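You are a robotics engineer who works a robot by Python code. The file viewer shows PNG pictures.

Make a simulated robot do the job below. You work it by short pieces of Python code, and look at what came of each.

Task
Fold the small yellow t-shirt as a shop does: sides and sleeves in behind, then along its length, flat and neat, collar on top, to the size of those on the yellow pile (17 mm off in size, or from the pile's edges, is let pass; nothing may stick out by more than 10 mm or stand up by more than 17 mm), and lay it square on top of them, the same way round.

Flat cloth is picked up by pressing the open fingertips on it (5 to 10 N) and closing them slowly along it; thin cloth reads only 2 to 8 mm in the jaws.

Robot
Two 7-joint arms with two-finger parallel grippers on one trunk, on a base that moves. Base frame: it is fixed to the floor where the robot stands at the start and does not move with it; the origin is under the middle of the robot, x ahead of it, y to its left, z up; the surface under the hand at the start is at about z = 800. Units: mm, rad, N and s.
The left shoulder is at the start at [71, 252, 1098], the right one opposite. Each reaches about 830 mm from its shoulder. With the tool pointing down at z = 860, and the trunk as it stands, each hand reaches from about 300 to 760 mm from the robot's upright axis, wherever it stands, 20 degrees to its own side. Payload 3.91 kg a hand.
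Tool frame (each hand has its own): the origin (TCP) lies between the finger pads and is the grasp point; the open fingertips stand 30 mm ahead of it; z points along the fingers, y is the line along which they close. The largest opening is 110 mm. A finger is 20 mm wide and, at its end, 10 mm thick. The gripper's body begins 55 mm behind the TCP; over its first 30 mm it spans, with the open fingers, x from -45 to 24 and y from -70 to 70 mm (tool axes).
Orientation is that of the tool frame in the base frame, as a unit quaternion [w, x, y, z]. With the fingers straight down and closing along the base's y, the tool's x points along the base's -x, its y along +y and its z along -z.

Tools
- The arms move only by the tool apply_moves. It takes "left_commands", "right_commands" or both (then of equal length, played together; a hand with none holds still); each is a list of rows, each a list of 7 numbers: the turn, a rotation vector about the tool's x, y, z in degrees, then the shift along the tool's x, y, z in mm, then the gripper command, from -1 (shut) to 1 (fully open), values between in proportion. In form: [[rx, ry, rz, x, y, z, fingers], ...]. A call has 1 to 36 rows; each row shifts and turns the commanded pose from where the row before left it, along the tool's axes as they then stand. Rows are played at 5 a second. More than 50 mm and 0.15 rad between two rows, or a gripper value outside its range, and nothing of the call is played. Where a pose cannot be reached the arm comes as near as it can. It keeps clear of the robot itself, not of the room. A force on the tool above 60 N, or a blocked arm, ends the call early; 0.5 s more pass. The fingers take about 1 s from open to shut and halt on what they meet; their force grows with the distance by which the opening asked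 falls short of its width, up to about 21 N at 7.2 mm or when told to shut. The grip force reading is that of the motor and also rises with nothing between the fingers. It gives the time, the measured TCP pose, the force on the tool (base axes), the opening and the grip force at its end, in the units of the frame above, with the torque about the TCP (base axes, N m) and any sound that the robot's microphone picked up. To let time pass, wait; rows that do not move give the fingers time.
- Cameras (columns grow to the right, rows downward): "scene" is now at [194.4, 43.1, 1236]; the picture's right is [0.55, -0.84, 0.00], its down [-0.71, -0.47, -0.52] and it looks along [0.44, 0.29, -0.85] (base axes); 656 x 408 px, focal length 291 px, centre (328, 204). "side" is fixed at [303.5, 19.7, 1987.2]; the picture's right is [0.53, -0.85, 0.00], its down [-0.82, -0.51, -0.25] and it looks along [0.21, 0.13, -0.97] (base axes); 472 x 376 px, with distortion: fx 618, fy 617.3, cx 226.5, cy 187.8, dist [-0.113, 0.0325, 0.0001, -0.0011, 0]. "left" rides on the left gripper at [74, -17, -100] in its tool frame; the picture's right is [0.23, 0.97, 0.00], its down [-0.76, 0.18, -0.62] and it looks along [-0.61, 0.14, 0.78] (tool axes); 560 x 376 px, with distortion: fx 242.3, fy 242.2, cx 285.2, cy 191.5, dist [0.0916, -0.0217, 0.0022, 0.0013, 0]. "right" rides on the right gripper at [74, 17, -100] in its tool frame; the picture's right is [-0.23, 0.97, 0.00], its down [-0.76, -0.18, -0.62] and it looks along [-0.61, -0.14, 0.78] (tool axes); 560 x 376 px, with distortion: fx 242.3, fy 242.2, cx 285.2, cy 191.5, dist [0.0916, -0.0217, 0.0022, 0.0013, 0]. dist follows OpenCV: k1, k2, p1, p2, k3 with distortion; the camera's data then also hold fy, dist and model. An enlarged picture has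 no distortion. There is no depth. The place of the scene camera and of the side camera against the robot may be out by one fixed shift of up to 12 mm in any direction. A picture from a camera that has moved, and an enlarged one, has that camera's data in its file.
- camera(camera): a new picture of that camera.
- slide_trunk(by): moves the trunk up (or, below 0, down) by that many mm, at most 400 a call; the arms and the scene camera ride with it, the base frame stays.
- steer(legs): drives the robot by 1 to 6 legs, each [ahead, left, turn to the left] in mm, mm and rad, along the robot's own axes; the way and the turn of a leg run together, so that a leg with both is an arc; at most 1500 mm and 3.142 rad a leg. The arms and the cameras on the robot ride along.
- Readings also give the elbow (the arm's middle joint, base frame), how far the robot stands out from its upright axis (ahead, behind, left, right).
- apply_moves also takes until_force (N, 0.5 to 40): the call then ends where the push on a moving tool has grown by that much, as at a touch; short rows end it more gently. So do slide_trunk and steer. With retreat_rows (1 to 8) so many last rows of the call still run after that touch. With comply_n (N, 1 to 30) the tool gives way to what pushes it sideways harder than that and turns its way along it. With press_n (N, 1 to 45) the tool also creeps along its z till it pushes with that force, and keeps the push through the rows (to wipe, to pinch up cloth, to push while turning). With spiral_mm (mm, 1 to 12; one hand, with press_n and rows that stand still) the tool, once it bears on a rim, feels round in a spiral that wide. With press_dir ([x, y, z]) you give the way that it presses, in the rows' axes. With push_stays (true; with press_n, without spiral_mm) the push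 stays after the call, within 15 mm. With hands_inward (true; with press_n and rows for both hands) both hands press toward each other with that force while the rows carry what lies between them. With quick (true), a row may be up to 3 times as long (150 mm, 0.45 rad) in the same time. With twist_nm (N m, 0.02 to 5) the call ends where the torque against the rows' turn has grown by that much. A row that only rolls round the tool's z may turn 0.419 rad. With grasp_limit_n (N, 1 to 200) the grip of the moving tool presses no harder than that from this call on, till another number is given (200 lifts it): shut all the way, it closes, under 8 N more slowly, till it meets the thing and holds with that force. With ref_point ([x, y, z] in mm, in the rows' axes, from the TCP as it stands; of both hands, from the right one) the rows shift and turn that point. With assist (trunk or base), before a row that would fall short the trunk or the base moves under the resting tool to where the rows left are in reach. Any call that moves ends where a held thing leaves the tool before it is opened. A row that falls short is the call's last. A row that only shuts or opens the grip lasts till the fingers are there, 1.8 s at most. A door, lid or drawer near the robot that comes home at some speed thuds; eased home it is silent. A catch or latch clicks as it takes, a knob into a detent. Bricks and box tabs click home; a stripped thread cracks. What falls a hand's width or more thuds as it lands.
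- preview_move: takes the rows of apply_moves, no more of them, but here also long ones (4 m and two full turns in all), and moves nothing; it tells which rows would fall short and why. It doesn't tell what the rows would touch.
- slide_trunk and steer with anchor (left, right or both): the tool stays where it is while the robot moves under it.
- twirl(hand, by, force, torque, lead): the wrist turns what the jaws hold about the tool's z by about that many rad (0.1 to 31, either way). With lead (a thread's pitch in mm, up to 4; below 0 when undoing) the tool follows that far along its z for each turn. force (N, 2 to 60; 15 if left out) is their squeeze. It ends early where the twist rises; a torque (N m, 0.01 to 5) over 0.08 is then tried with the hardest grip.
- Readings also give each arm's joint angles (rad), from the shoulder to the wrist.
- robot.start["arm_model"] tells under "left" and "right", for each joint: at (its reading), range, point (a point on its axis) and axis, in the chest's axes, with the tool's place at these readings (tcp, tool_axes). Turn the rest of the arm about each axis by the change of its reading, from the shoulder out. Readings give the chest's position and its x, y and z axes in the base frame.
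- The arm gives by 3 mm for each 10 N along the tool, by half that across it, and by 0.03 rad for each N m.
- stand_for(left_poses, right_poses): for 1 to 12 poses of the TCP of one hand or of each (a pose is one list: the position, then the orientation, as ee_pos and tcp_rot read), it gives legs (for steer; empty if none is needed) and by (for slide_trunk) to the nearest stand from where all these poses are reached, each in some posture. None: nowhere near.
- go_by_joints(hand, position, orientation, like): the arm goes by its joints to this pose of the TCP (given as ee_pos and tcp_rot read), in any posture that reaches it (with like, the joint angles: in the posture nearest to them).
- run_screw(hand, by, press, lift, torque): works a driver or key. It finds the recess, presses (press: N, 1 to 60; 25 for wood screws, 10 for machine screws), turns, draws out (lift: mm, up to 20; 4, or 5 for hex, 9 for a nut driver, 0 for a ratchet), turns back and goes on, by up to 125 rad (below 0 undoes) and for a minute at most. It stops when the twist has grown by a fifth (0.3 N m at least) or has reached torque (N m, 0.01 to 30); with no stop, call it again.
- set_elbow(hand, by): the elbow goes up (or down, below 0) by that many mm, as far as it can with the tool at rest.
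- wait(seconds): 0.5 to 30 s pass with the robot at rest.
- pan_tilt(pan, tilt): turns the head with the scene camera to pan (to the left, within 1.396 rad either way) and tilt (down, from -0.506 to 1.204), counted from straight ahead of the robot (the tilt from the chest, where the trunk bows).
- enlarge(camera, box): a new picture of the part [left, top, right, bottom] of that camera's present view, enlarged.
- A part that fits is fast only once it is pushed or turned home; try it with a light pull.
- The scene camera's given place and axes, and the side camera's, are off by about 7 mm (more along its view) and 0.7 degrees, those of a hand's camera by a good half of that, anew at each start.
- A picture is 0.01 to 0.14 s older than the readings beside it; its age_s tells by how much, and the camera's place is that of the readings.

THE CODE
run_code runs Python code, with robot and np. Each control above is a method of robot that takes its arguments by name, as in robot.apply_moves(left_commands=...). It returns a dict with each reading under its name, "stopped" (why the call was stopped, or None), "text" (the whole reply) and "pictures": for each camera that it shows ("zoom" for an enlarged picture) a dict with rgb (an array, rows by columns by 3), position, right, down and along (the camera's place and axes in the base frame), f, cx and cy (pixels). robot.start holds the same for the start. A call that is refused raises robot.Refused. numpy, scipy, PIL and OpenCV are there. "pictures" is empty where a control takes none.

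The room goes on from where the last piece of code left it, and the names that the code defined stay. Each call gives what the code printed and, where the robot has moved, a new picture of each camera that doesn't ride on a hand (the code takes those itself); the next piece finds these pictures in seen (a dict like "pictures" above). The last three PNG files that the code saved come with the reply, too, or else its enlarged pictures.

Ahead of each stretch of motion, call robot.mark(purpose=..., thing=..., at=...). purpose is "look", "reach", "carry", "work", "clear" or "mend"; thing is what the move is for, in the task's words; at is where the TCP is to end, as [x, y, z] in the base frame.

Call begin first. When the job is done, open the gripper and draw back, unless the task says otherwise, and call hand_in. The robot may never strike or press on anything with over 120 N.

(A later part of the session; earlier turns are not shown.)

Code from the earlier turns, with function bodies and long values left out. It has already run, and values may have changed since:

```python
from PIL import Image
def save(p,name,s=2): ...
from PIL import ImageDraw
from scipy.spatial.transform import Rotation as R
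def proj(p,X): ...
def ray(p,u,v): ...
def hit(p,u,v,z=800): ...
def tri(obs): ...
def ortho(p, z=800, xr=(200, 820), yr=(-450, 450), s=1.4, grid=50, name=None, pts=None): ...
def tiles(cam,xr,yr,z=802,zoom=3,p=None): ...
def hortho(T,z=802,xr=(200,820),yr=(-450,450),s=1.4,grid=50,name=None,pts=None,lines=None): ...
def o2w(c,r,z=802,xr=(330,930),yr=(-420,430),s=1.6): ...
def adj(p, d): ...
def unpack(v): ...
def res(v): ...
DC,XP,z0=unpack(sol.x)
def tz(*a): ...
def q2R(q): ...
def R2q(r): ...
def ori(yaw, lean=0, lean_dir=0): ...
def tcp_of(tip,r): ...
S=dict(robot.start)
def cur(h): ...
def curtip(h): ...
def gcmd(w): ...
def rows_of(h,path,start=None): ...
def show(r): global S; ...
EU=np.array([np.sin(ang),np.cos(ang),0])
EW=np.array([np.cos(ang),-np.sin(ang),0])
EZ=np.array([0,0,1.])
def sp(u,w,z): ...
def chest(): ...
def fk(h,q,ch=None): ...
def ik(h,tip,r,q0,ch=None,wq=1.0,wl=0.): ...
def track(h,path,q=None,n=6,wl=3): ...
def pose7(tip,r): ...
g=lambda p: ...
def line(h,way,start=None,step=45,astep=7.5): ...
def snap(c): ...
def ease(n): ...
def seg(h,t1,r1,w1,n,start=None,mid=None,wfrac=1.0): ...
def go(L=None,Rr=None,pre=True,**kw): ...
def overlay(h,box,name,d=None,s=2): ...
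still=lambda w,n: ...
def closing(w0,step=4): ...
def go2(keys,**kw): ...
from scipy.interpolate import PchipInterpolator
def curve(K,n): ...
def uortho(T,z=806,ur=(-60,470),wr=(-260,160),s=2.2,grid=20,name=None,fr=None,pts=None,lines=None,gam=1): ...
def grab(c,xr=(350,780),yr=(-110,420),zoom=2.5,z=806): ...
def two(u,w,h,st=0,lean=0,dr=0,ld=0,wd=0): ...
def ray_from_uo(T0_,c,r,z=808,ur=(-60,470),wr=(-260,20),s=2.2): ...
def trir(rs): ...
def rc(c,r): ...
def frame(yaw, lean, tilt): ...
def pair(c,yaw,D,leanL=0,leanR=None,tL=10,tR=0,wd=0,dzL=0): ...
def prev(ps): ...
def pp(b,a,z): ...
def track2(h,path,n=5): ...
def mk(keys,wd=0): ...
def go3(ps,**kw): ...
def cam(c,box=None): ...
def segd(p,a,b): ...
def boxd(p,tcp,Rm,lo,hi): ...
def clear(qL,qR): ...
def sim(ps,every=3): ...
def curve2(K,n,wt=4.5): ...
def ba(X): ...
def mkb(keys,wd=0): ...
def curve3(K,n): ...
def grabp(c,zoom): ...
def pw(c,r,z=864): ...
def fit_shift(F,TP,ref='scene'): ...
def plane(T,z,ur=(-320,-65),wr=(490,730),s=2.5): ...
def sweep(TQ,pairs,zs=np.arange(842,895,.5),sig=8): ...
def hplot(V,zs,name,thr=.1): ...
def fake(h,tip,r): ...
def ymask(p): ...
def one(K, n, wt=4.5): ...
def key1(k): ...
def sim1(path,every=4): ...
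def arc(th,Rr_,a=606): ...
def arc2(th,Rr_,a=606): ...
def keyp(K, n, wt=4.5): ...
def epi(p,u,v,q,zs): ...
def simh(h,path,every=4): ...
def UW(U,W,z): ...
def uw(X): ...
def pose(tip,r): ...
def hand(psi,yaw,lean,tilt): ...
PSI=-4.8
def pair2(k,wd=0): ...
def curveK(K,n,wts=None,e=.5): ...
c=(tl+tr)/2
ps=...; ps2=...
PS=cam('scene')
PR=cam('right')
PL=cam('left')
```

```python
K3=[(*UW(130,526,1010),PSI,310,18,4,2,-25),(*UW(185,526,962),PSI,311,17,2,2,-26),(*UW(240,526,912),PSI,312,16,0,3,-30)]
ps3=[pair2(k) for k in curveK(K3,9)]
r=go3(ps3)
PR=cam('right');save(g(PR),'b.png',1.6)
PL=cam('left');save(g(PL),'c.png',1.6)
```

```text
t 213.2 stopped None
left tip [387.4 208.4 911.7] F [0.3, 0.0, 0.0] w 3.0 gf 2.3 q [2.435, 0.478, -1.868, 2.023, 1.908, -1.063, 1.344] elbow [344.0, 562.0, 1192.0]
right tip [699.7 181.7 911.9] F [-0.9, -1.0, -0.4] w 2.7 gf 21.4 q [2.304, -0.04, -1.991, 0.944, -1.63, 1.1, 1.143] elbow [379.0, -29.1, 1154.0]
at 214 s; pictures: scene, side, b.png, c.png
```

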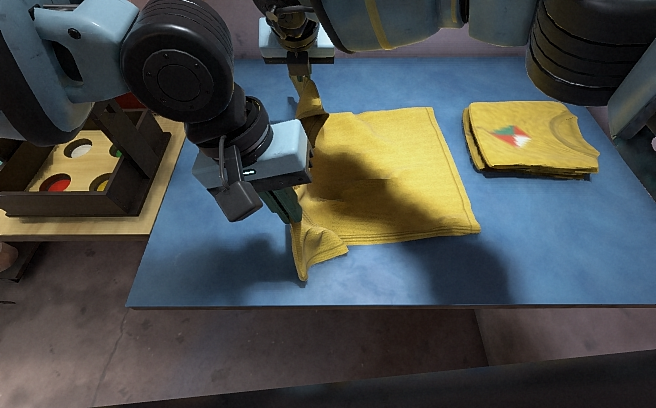

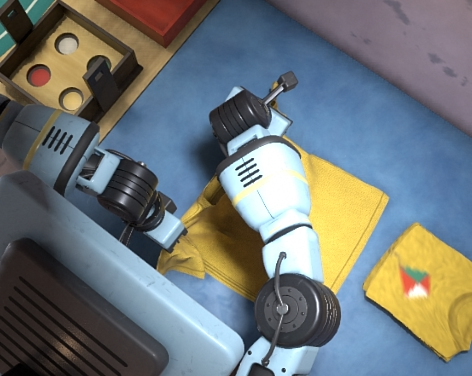

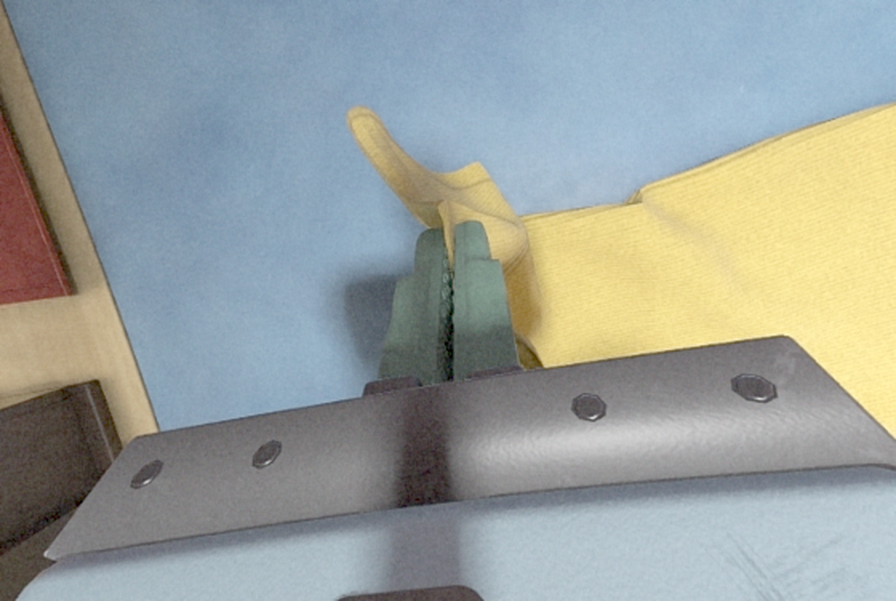

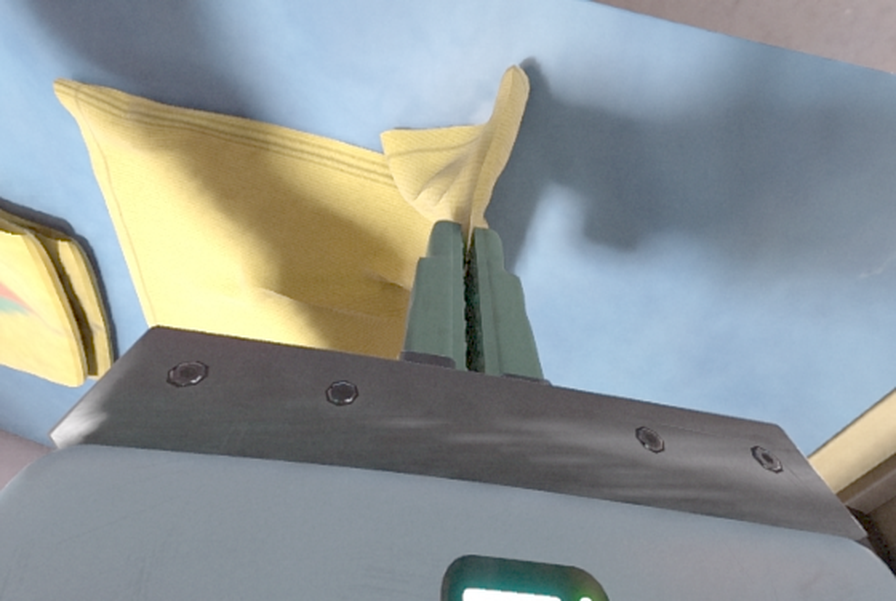

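```python
r=show(robot.steer(legs=[[70,5,0]],anchor='both'))
print(S['robot x, y, heading'],S['chest position'])
K4=[(*UW(240,526,912),PSI,312,16,0,3,-30),(*UW(290,526,862),PSI,313,20,6,4,-26),(*UW(338,526,822),PSI,314,28,12,5,-24)]
ps4=[pair2(k) for k in curveK(K4,10)]
sim(ps4,3);print(prev(ps4))
```

```text
t 216.8 stopped None
left tip [387.3 208.4 911.8] F [0.2, -0.1, -0.1] w 3.0 gf 2.4 q [2.491, 0.466, -1.871, 2.244, 1.836, -0.99, 1.578] elbow [409.1, 563.8, 1208.2]
right tip [699.4 180.9 912. ] F [-0.6, -1.1, -0.4] w 2.7 gf 21.6 q [2.428, 0.084, -2.044, 1.377, -1.695, 1.1, 1.445] elbow [442.2, -66.0, 1192.9]
[51.0, 183.2, 0.001] [103.6, 186.7, 1106.8]
2 [391. 232. 887.] [702. 206. 887.] camL,camR,wall,elbow 194 236 404 [ 448.  -32. 1161.] err 0.0 0.0 qR [ 2.33 -0.01 -1.99  1.22 -1.7   1.18  1.37]
5 [393. 267. 854.] [705. 241. 854.] camL,camR,wall,elbow 192 240 461 [ 443.   25. 1118.] err 0.0 0.0 qR [ 2.2  -0.19 -1.95  0.93 -1.72  1.27  1.25]
8 [395. 299. 827.] [708. 273. 827.] camL,camR,wall,elbow 177 242 521 [ 416.   87. 1055.] err 0.0 2.0 qR [ 1.95 -0.38 -1.59  0.55 -2.13  1.42  1.04]
9 [396. 306. 822.] [709. 280. 822.] camL,camR,wall,elbow 179 240 521 [ 415.   87. 1051.] err 0.0 8.5 qR [ 1.94 -0.38 -1.57  0.57 -2.17  1.42  1.05]
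right hand would fall short: row 8, 9, 10 (row 8: the arm would meet the robot's body; short by 5.0 mm and 0.0 rad; no clear posture reaches the last pose from here; it does with the base 100.0 mm ahead and 0.0 to the left; it does with the tool turned by [0.157, -0.175, 0.105] rad about the base axes; with assist the robot looks for a place from which the rows are in reach)
at 217 s; pictures: scene, side
```

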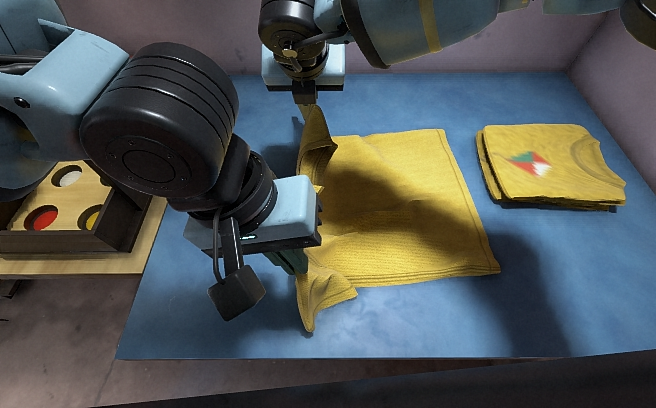

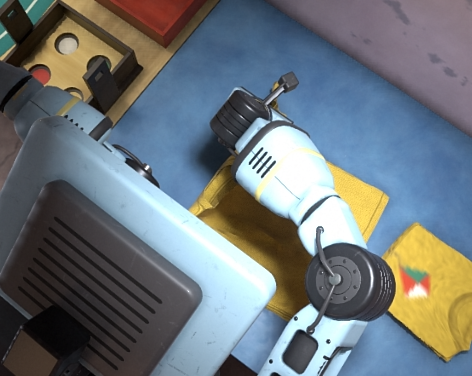

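```python
for lR,tR in ((6,-20),(3,-24),(0,-20),(0,-26),(-5,-20),(-10,-18)):
    K4=[(*UW(240,526,912),PSI,312,16,0,3,-30),(*UW(290,526,862),PSI,313,20,lR/2,4,(tR-30)/2),(*UW(336,526,820),PSI,314,28,lR,5,tR)]
    ps4=[pair2(k) for k in curveK(K4,10)]
    t=prev(ps4);print(lR,tR,t[:150])
    if 'short' not in t: break
```

```text
6 -20 right hand would fall short: row 8, 9, 10 (row 8: the arm would meet the robot's body; short by 6.0 mm and 0.017 rad; no clear posture reaches the las
3 -24 every row is in reach
at 217 s; pictures: scene, side
```

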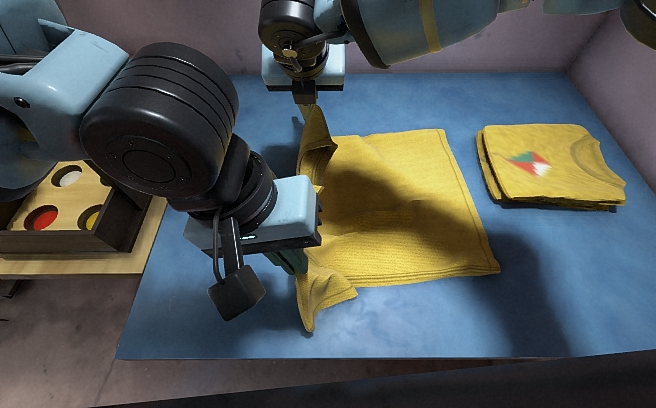

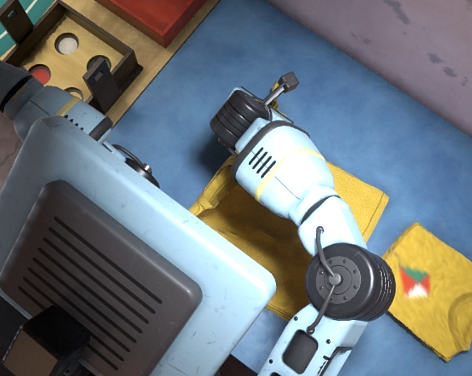

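```python
r=go3(ps4)
PS=cam('scene');save(g(PS),'a.png',2)
PR=cam('right');save(g(PR),'b.png',1.6)
PL=cam('left');save(g(PL),'c.png',1.6)
```

```text
t 220.4 stopped None
left tip [395.6 304.1 819.5] F [0.2, 0.1, 0.0] w 3.0 gf 2.4 q [2.257, 0.902, -2.063, 2.304, 1.682, -0.798, 1.14] elbow [346.1, 684.1, 1119.1]
right tip [708.8 278.2 819.8] F [-0.8, -1.0, -0.1] w 2.7 gf 21.1 q [2.037, -0.279, -1.796, 0.731, -1.871, 1.255, 1.189] elbow [433.0, 55.2, 1072.1]
at 221 s; pictures: scene, side, a.png, b.png, c.png
```

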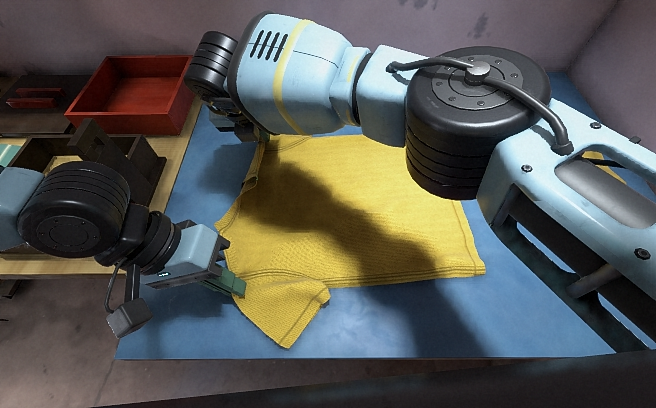

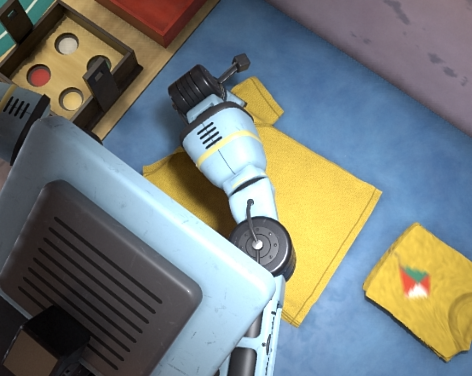

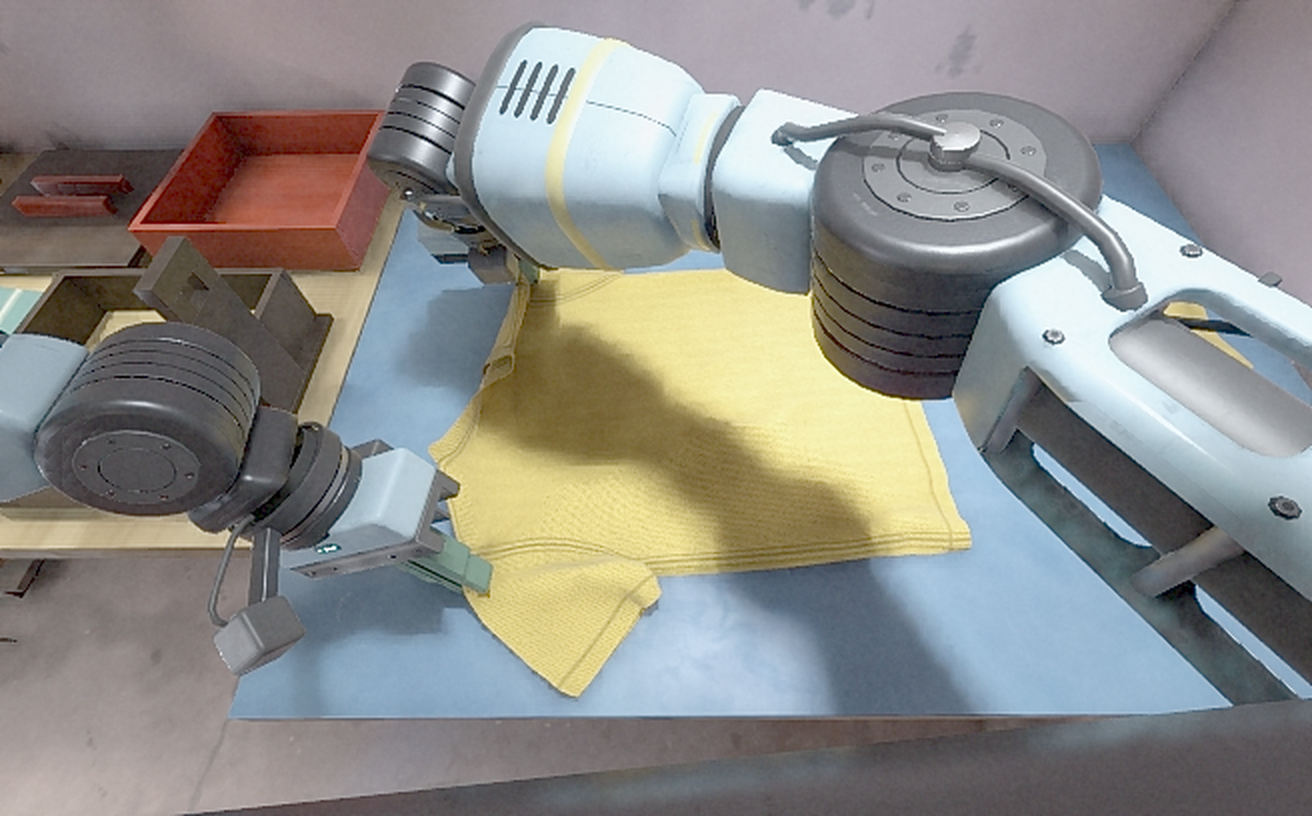

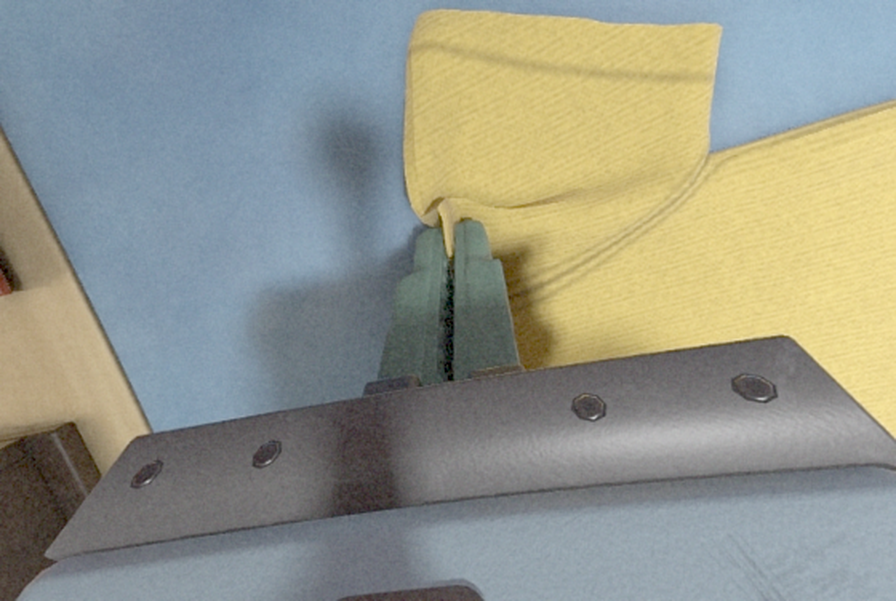

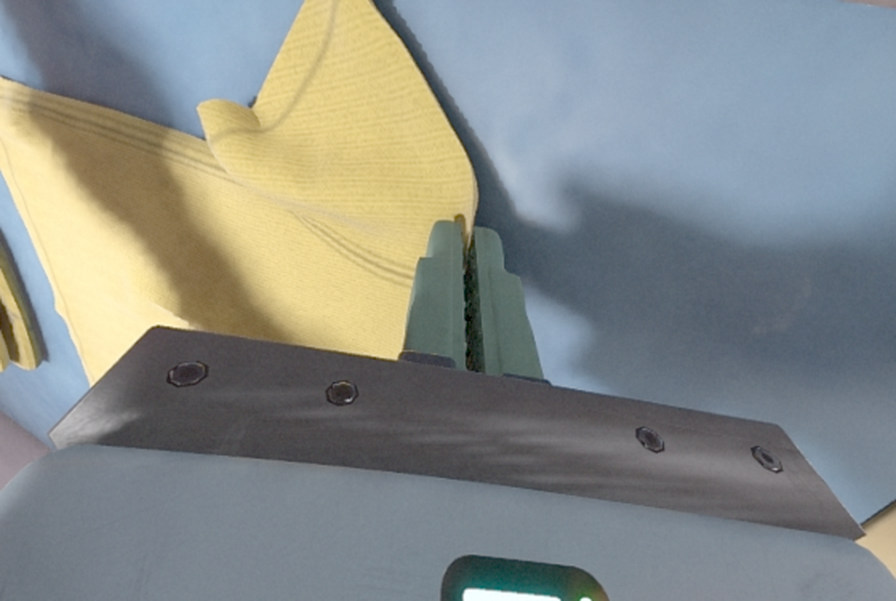

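```python
tl,tr=curtip('left'),curtip('right');rl,rr=cur('left')[1],cur('right')[1]
Lp=[(tl,rl,12),(tl,rl,24)]+seg('left',UW(372,372,865),hand(PSI,0,25,5),30,7,start=(tl,rl,24),mid=UW(360,369,826))
Rp=[(tr,rr,12),(tr,rr,24)]+seg('right',UW(362,680,868),hand(PSI,-180,-7,-26),30,7,start=(tr,rr,24),mid=UW(360,683,826))
Lq=seg('left',UW(350,470,960),hand(PSI,0,15,0),40,14,start=Lp[-1],mid=UW(375,380,930))
Rq=seg('right',UW(-10,672,925),hand(PSI,-180,0,-5),40,14,start=Rp[-1],mid=UW(300,670,960))
robot.mark(purpose='mend',thing='small yellow t-shirt: let go and go to its far flap',at=[float(x) for x in tcp_of(Rq[-1][0],Rq[-1][1])])
r=go(Lp+Lq,Rp+Rq)
PS=cam('scene');save(g(PS),'a.png',2)
```

```text
t 227.1 stopped None
left tip [498.4 308.8 959.9] F [0.4, 0.0, 0.0] w 39.2 gf 0.1 q [2.557, 0.719, -1.895, 1.995, 2.009, -1.199, 1.079] elbow [365.2, 638.0, 1208.0]
right tip [670.5 -66.  926.4] F [-0.2, -0.4, 0.0] w 38.6 gf 0.0 q [2.218, 0.661, -1.621, 1.384, -1.545, 1.553, 0.806] elbow [401.9, -245.2, 1130.0]
at 227 s; pictures: scene, side, a.png
```

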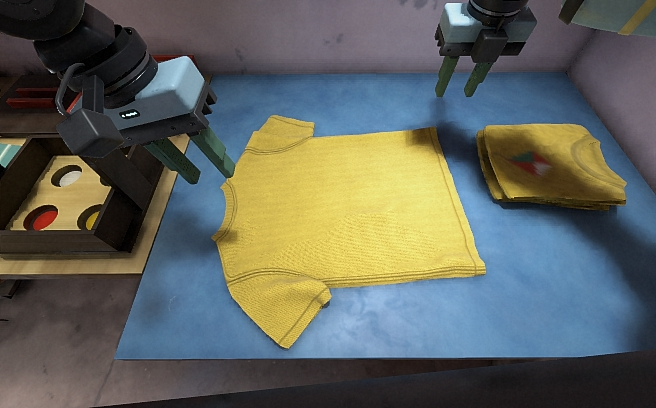

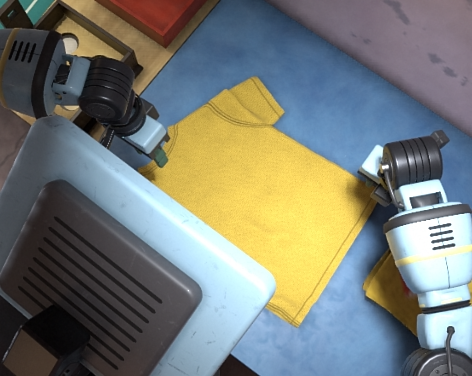

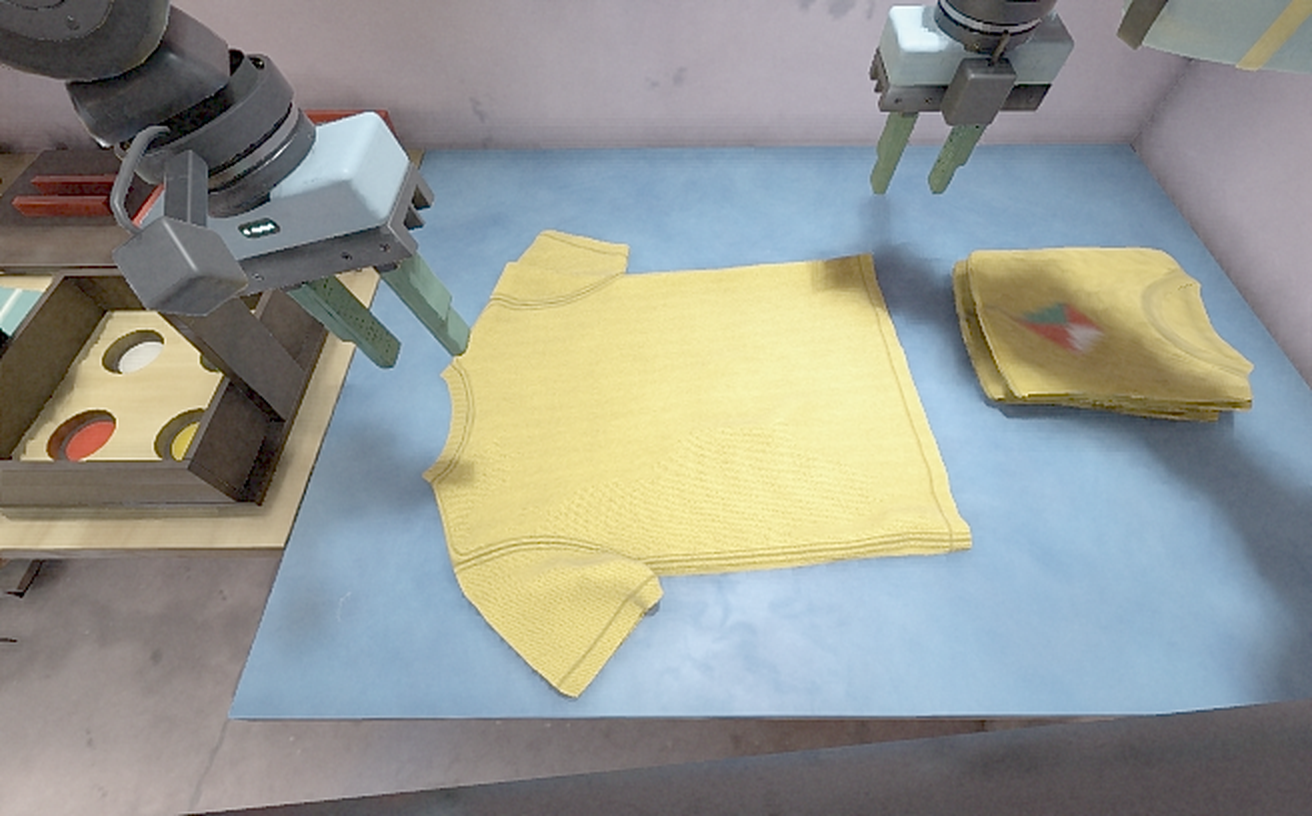

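```python
def grabt(c,zoom,xr=(270,830),yr=(-140,420),z=806):
    T=[adj(p,DC[c]) for p in tiles(c,xr,yr,z=z,zoom=zoom)]
    if c=='scene':
        for q in T: q['position']=q['position']-np.array([3.7,-1.5,0])
    return T
TU=dict(ur=(-80,440),wr=(270,810),s=1.9,fr=(np.zeros(3),EU,EW))
Ts=grabt('side',2.5);Tc=grabt('scene',3)
uortho(Ts,z=806,name='a.png',**TU);uortho(Tc,z=806,name='b.png',**TU);
```

```text
at 227 s; pictures: a.png, b.png
```

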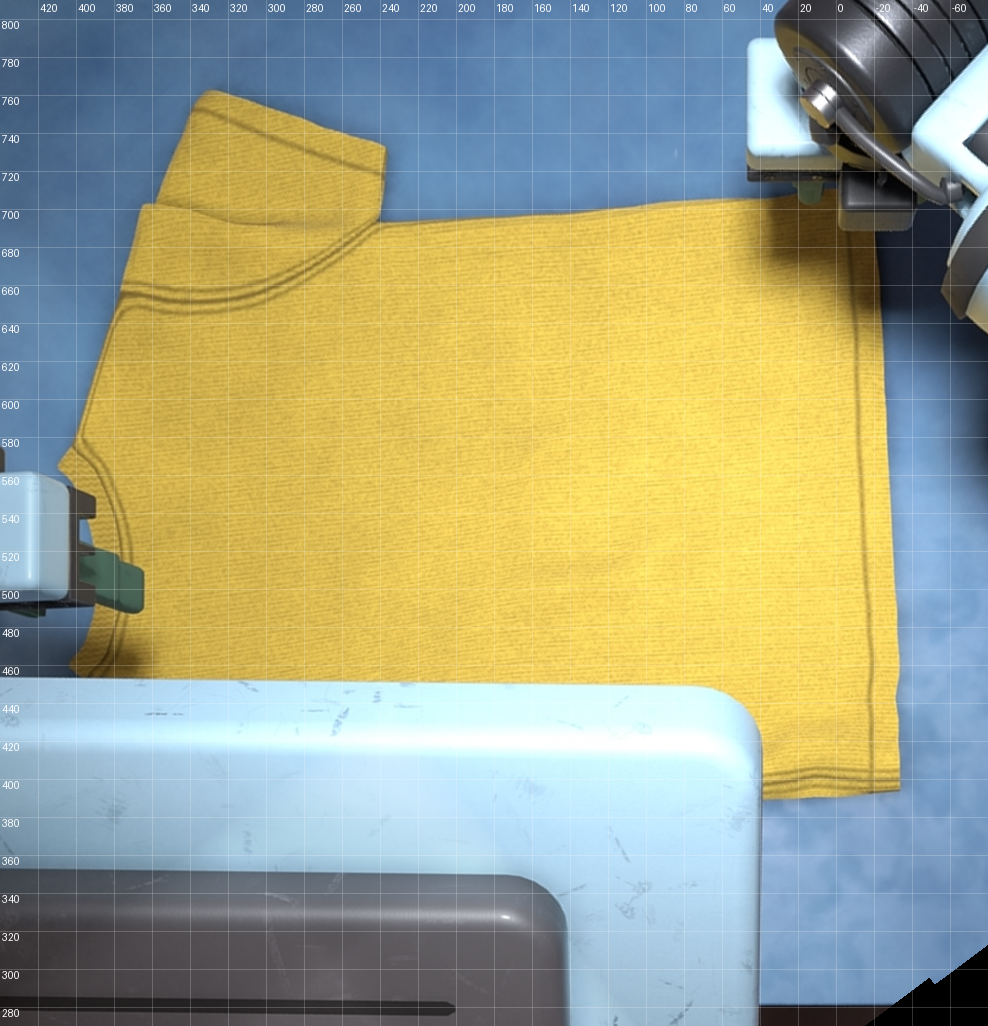

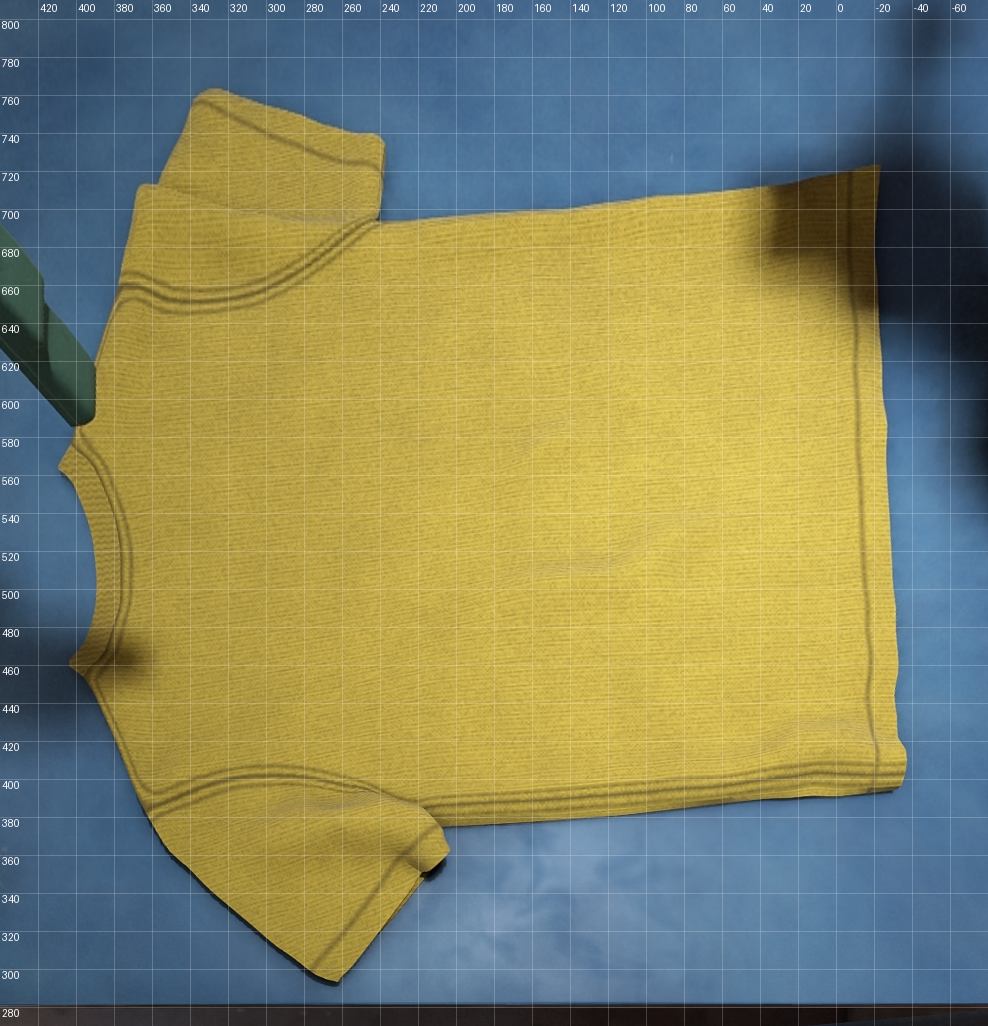

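```python
PS2_=-0.8
SU=R.from_euler('z',PS2_,degrees=True).apply([0,1,0]);SW=R.from_euler('z',PS2_,degrees=True).apply([1,0,0]);S0=UW(-27,543,0)
def SH(u,w,z): return S0+u*SU+w*SW+z*EZ
def sh(X): X=np.asarray(X)-S0;return np.array([X@SU,X@SW,X[2]]).round(1)
SUK=dict(ur=(-30,470),wr=(-270,270),s=1.9,fr=(S0,SU,SW))
print(sh(UW(312,745,0)),sh(UW(5,701,0)))
tL=UW(312,745,817);rL=hand(PS2_,0,0,-15)
tR=UW(5,701,813);rR=hand(PS2_,-180,0,0)
Lp=seg('left',tL,rL,30,14,mid=UW(320,735,930))
Rp=seg('right',tR,rR,30,14,mid=UW(3,700,880))
sim(list(zip(Lp,Rp)),7)
robot.mark(purpose='mend',thing='small yellow t-shirt: pinch its far sleeve and hem corner',at=[float(x) for x in tcp_of(tL,rL)])
r=go(Lp,Rp)
PR=cam('right');save(g(PR),'b.png',1.6)
PL=cam('left');save(g(PL),'c.png',1.6)
```

```text
[324.1 225.2   0. ] [ 20.9 159.8   0. ]
6 [696. 268. 909.] [691. -58. 875.] camL,camR,wall,elbow 242 269 216 [ 419. -218. 1110.] err 0.0 0.0 qR [ 2.15  0.57 -1.68  1.22 -1.53  1.48  0.7 ]
13 [768. 249. 817.] [699. -54. 813.] camL,camR,wall,elbow 191 228 239 [ 429. -196. 1080.] err 0.0 0.0 qR [ 2.05  0.5  -1.71  1.08 -1.53  1.41  0.6 ]
t 230.4 stopped None
left tip [768.5 248.3 817.4] F [0.0, 0.1, 0.3] w 30.0 gf 0.1 q [2.122, -0.028, -2.025, 0.66, 1.791, -1.114, 0.67] elbow [452.8, 404.0, 1095.0]
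right tip [698.9 -54.4 813.1] F [-0.2, 0.2, 0.3] w 29.7 gf 0.1 q [2.023, 0.492, -1.653, 1.063, -1.566, 1.445, 0.585] elbow [429.2, -195.1, 1072.9]
at 230 s; pictures: scene, side, b.png, c.png
```

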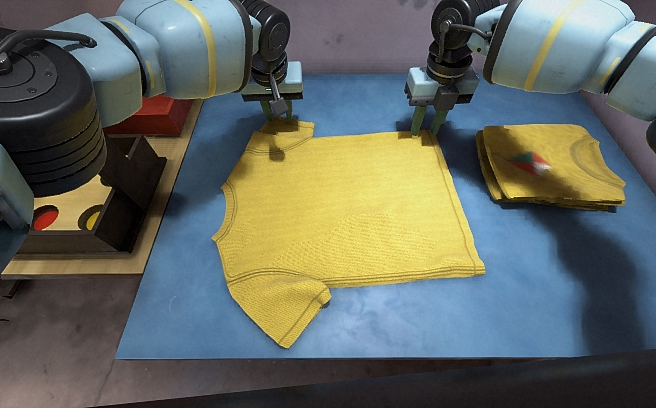

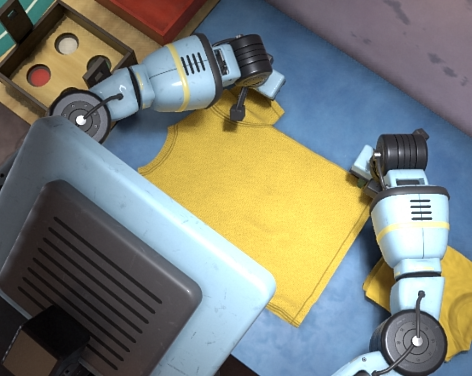

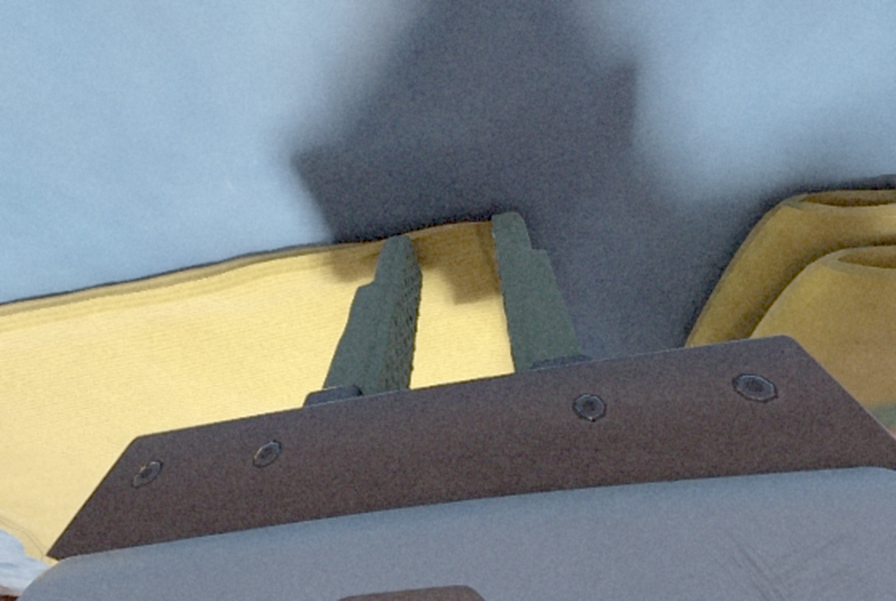

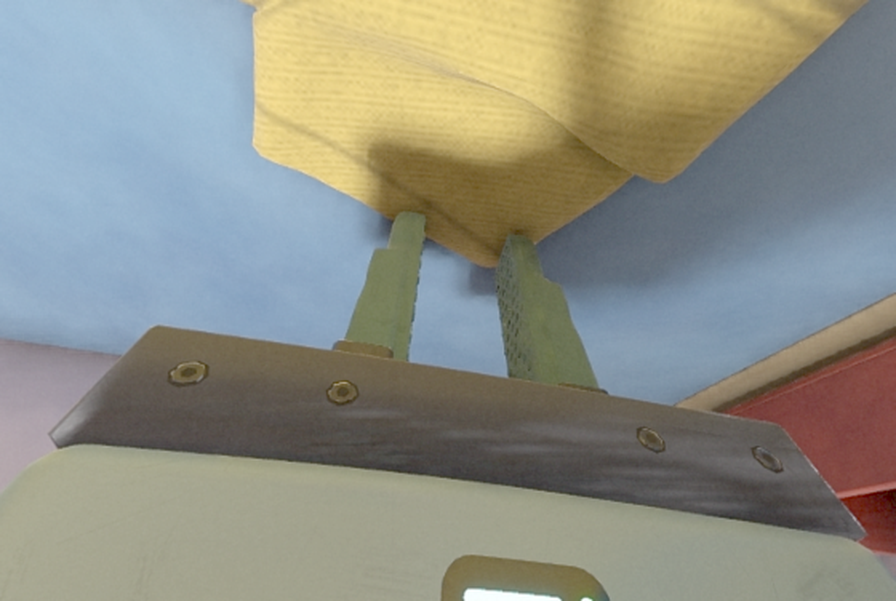

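```python
def foot(h,p,name,z=805,off=(0,0,0),s=1.6):
    t=curtip(h)+np.array(off);rr=cur(h)[1];zz=rr.apply([0,0,1]);t=t+zz*(z-t[2])/zz[2];w=S[h+'_width']
    I=Image.fromarray(g(p));I=I.resize((int(I.width*s),int(I.height*s)),Image.LANCZOS);D=ImageDraw.Draw(I)
    for sg in(-1,1):
        P_=np.array([t+rr.apply([x,sg*y,0]) for x,y in((-10,w/2),(10,w/2),(10,w/2+10),(-10,w/2+10),(-10,w/2))]);P_[:,2]=z
        D.line([tuple(s*q) for q in proj(p,P_)],fill=(255,0,0),width=2)
    I.save(name)
PL=cam('left',[150,50,420,230]);foot('left',PL,'a.png')
PR=cam('right',[170,60,420,230]);foot('right',PR,'b.png')
```

```text
at 230 s; pictures: a.png, b.png
```

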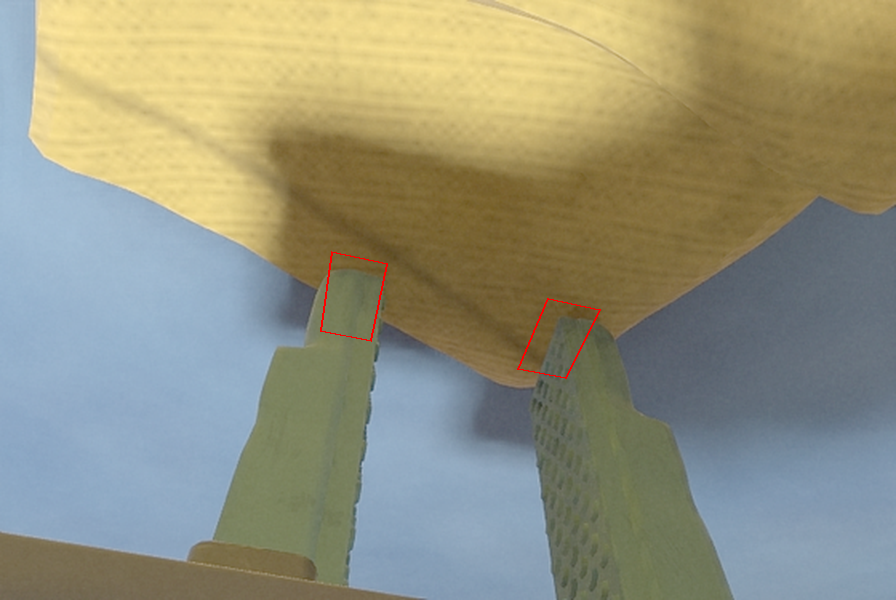

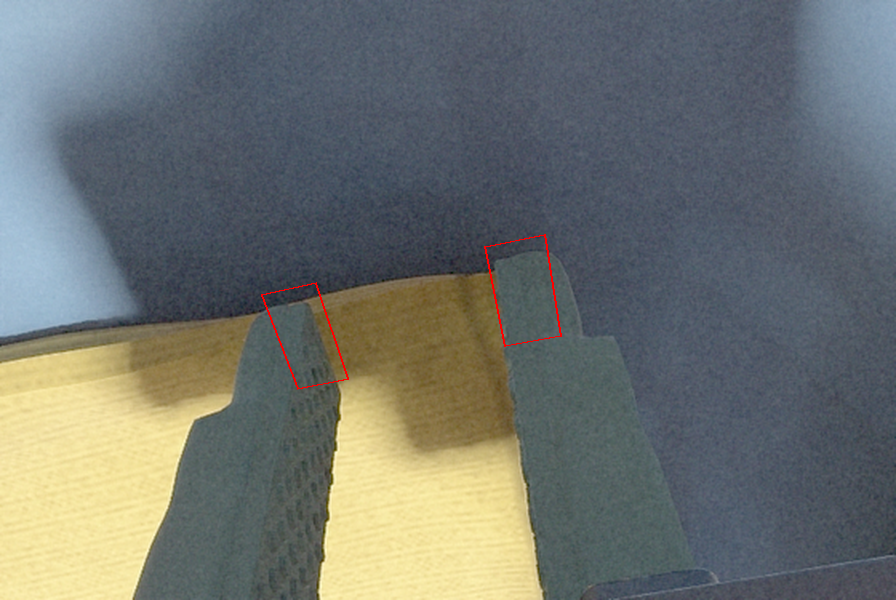

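```python
Lp=seg('left',curtip('left')-7*EW-1*EU-4*EZ,rL,30,2);Rp=seg('right',curtip('right')-5*EW+3*EU-2*EZ,rR,30,2)
r=go(Lp,Rp,pre=False)
r=show(robot.apply_moves(left_commands=still(30,6),right_commands=still(30,6),press_n=7))
r=show(robot.apply_moves(left_commands=closing(30),right_commands=closing(30),press_n=7))
print(sh(curtip('left')),sh(curtip('right')))
PL=cam('left',[150,30,420,230]);save(g(PL),'a.png',1.6)
PR=cam('right',[150,30,420,230]);save(g(PR),'b.png',1.6)
```

```text
t 231.2 stopped None
left tip [761.4 248.5 813.8] F [0.1, 0.2, -0.2] w 30.0 gf 0.1 q [2.14, 0.007, -2.039, 0.759, 1.765, -1.086, 0.744] elbow [453.9, 415.9, 1100.0]
right tip [694.2 -50.8 811.8] F [-0.1, -0.2, 0.3] w 29.7 gf 0.1 q [2.021, 0.508, -1.656, 1.11, -1.576, 1.435, 0.627] elbow [427.0, -200.1, 1073.0]
t 232.6 stopped None
left tip [763.  247.4 809.2] F [-0.7, 0.8, 6.1] w 30.0 gf 0.1 q [2.121, -0.009, -2.033, 0.717, 1.765, -1.086, 0.723] elbow [453.0, 410.1, 1094.0]
right tip [693.9 -50.6 804.9] F [0.3, -0.4, 7.6] w 29.4 gf 0.0 q [2.009, 0.503, -1.658, 1.101, -1.583, 1.422, 0.625] elbow [427.0, -199.0, 1070.0]
t 239.8 stopped None
left tip [763.3 247.4 809.1] F [0.3, -0.8, 7.7] w 4.6 gf 4.2 q [2.117, -0.009, -2.023, 0.712, 1.759, -1.091, 0.712] elbow [452.9, 410.0, 1092.1]
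right tip [693.8 -50.6 805. ] F [-0.2, -0.8, 6.9] w 4.6 gf 5.4 q [2.009, 0.506, -1.656, 1.107, -1.587, 1.419, 0.628] elbow [427.0, -199.0, 1068.9]
[322.9 219.9 809.1] [ 23.9 154.7 805. ]
at 240 s; pictures: scene, side, a.png, b.png
```

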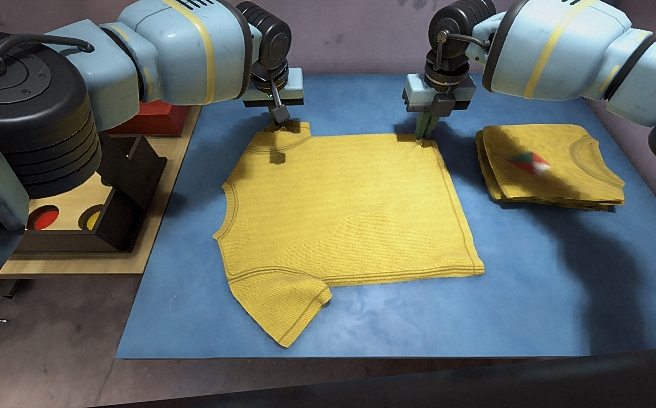

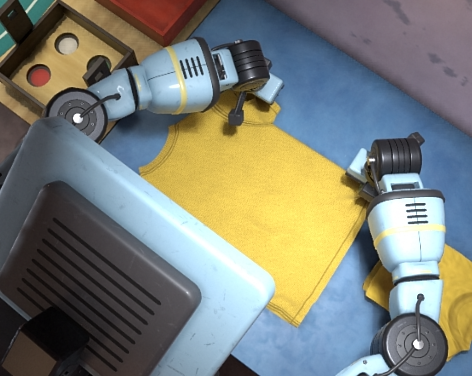

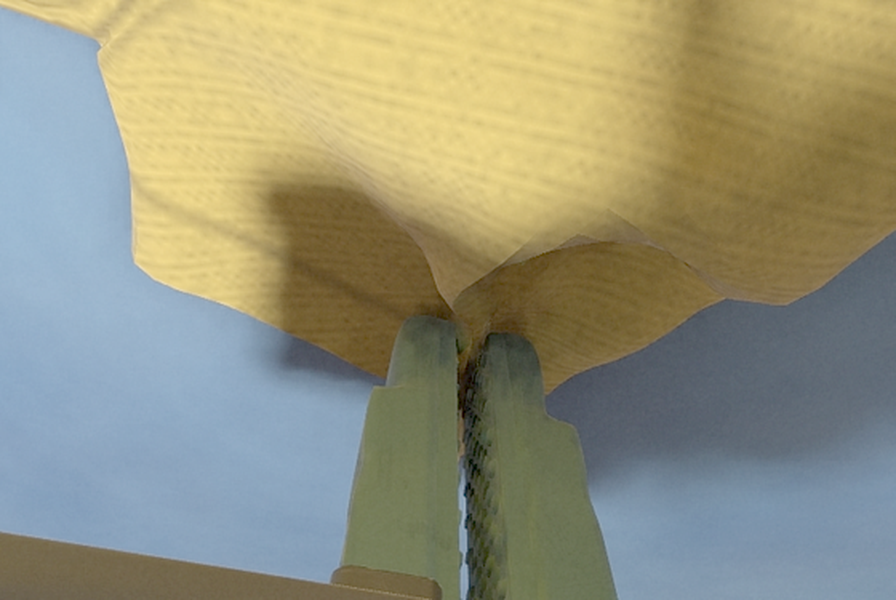

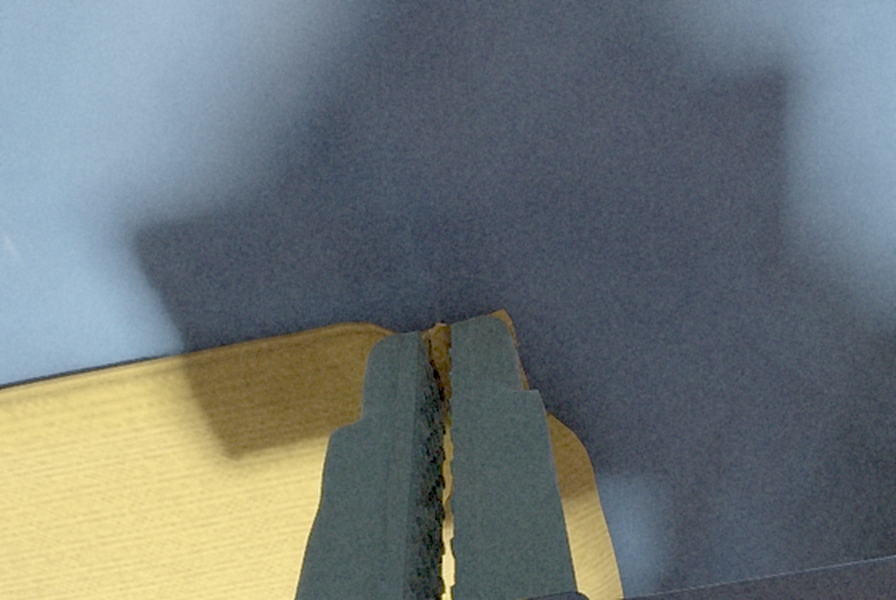

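```python
Tc=grabt('scene',3)
uortho(Tc,z=806,name='b.png',lines=[[(0,89),(440,89)],[(0,-89),(440,-89)],[(0,0),(440,0)]],**SUK);
```

```text
at 240 s; pictures: b.png
```

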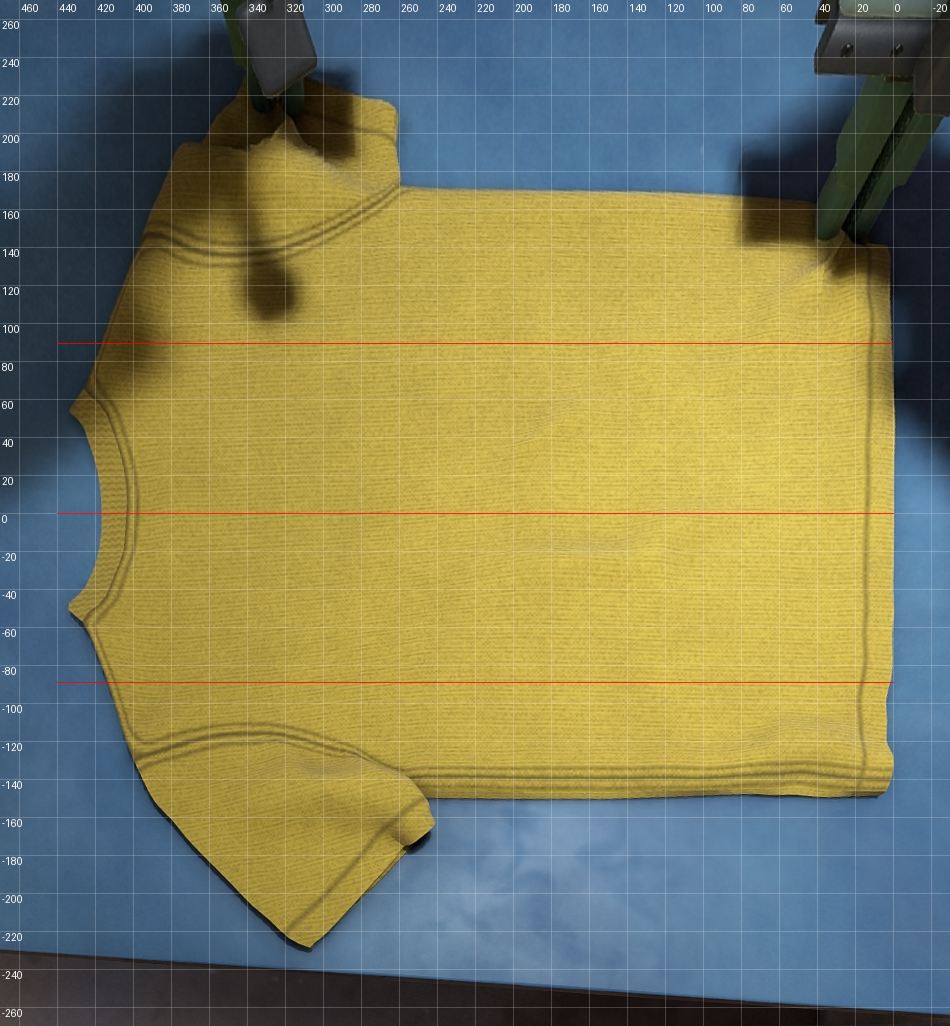

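```python
def hp(K,yaw,n,psi=None,e=.5,sync=True):
    # keys: u,w,z,lean,tilt,width[,dyaw]; evenly timed keys
    psi=PS2_ if psi is None else psi
    K=np.array([list(k)+[0]*(7-len(k)) for k in K],float);f=PchipInterpolator(np.linspace(0,1,len(K)),K,axis=0);a=np.linspace(0,1,n+1)[1:]
    return [(SH(*k[:3]),hand(psi,yaw+k[6],k[3],k[4]),k[5]) for k in f((1-e)*a+e*(3*a*a-2*a**3))]
l0,r0=sh(curtip('left')),sh(curtip('right'))
Lp=hp([(*l0,0,-15,0),(317,182,868,0,-16,0),(311,125,917,0,-20,0),(308,68,922,0,-26,0),(306,10,878,0,-32,0),(305,-36,828,0,-35,0)],0,22)
Rp=hp([(*r0,0,0,0),(28,137,831,0,-7,0),(31,110,852,0,-17,0),(32,83,857,0,-28,0),(32,57,840,0,-38,0),(32,37,821,0,-45,0)],-180,22)
sim(list(zip(Lp,Rp)),6)
robot.mark(purpose='work',thing='small yellow t-shirt: fold its far side and sleeve in behind',at=[float(x) for x in tcp_of(Lp[-1][0],Lp[-1][1])])
r=go(Lp,Rp)
FL=[[(0,92),(440,92)],[(0,-86),(440,-86)],[(0,3),(440,3)]]
Ts=grabt('side',2.5);Tc=grabt('scene',3)
uortho(Ts,z=808,name='a.png',lines=FL,**SUK);uortho(Tc,z=808,name='b.png',lines=FL,**SUK);
PL=cam('left');save(g(PL),'c.png',1.6)
```

```text
5 [719. 241. 876.] [673. -46. 834.] camL,camR,wall,elbow 178 212 192 [ 405. -240. 1087.] err 0.0 0.0 qR [ 2.06  0.64 -1.66  1.43 -1.68  1.36  0.82]
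11 [624. 235. 922.] [628. -42. 857.] camL,camR,wall,elbow 178 203 134 [ 363. -295. 1091.] err 0.0 0.0 qR [ 2.08  0.85 -1.68  1.93 -2.04  1.27  1.18]
17 [537. 233. 862.] [589. -41. 834.] camL,camR,wall,elbow 183 207 107 [ 334. -320. 1064.] err 0.0 0.0 qR [ 1.96  0.96 -1.75  2.22 -2.53  1.26  1.49]
21 [507. 233. 828.] [576. -41. 821.] camL,camR,wall,elbow 188 213 103 [ 328. -323. 1051.] err 0.0 0.0 qR [ 1.9   0.97 -1.79  2.27 -2.71  1.27  1.58]
t 244.7 stopped None
left tip [507.5 232.5 824. ] F [-0.1, -0.1, 0.5] w 4.3 gf 3.7 q [2.454, 0.155, -2.215, 2.196, 0.937, -1.203, 2.231] elbow [438.0, 468.0, 1198.1]
right tip [576.5 -40.2 817.1] F [-1.2, -1.3, -0.4] w 2.2 gf 21.3 q [1.895, 0.972, -1.789, 2.269, -2.709, 1.272, 1.576] elbow [328.8, -323.2, 1049.0]
at 245 s; pictures: scene, side, a.png, b.png, c.png
```

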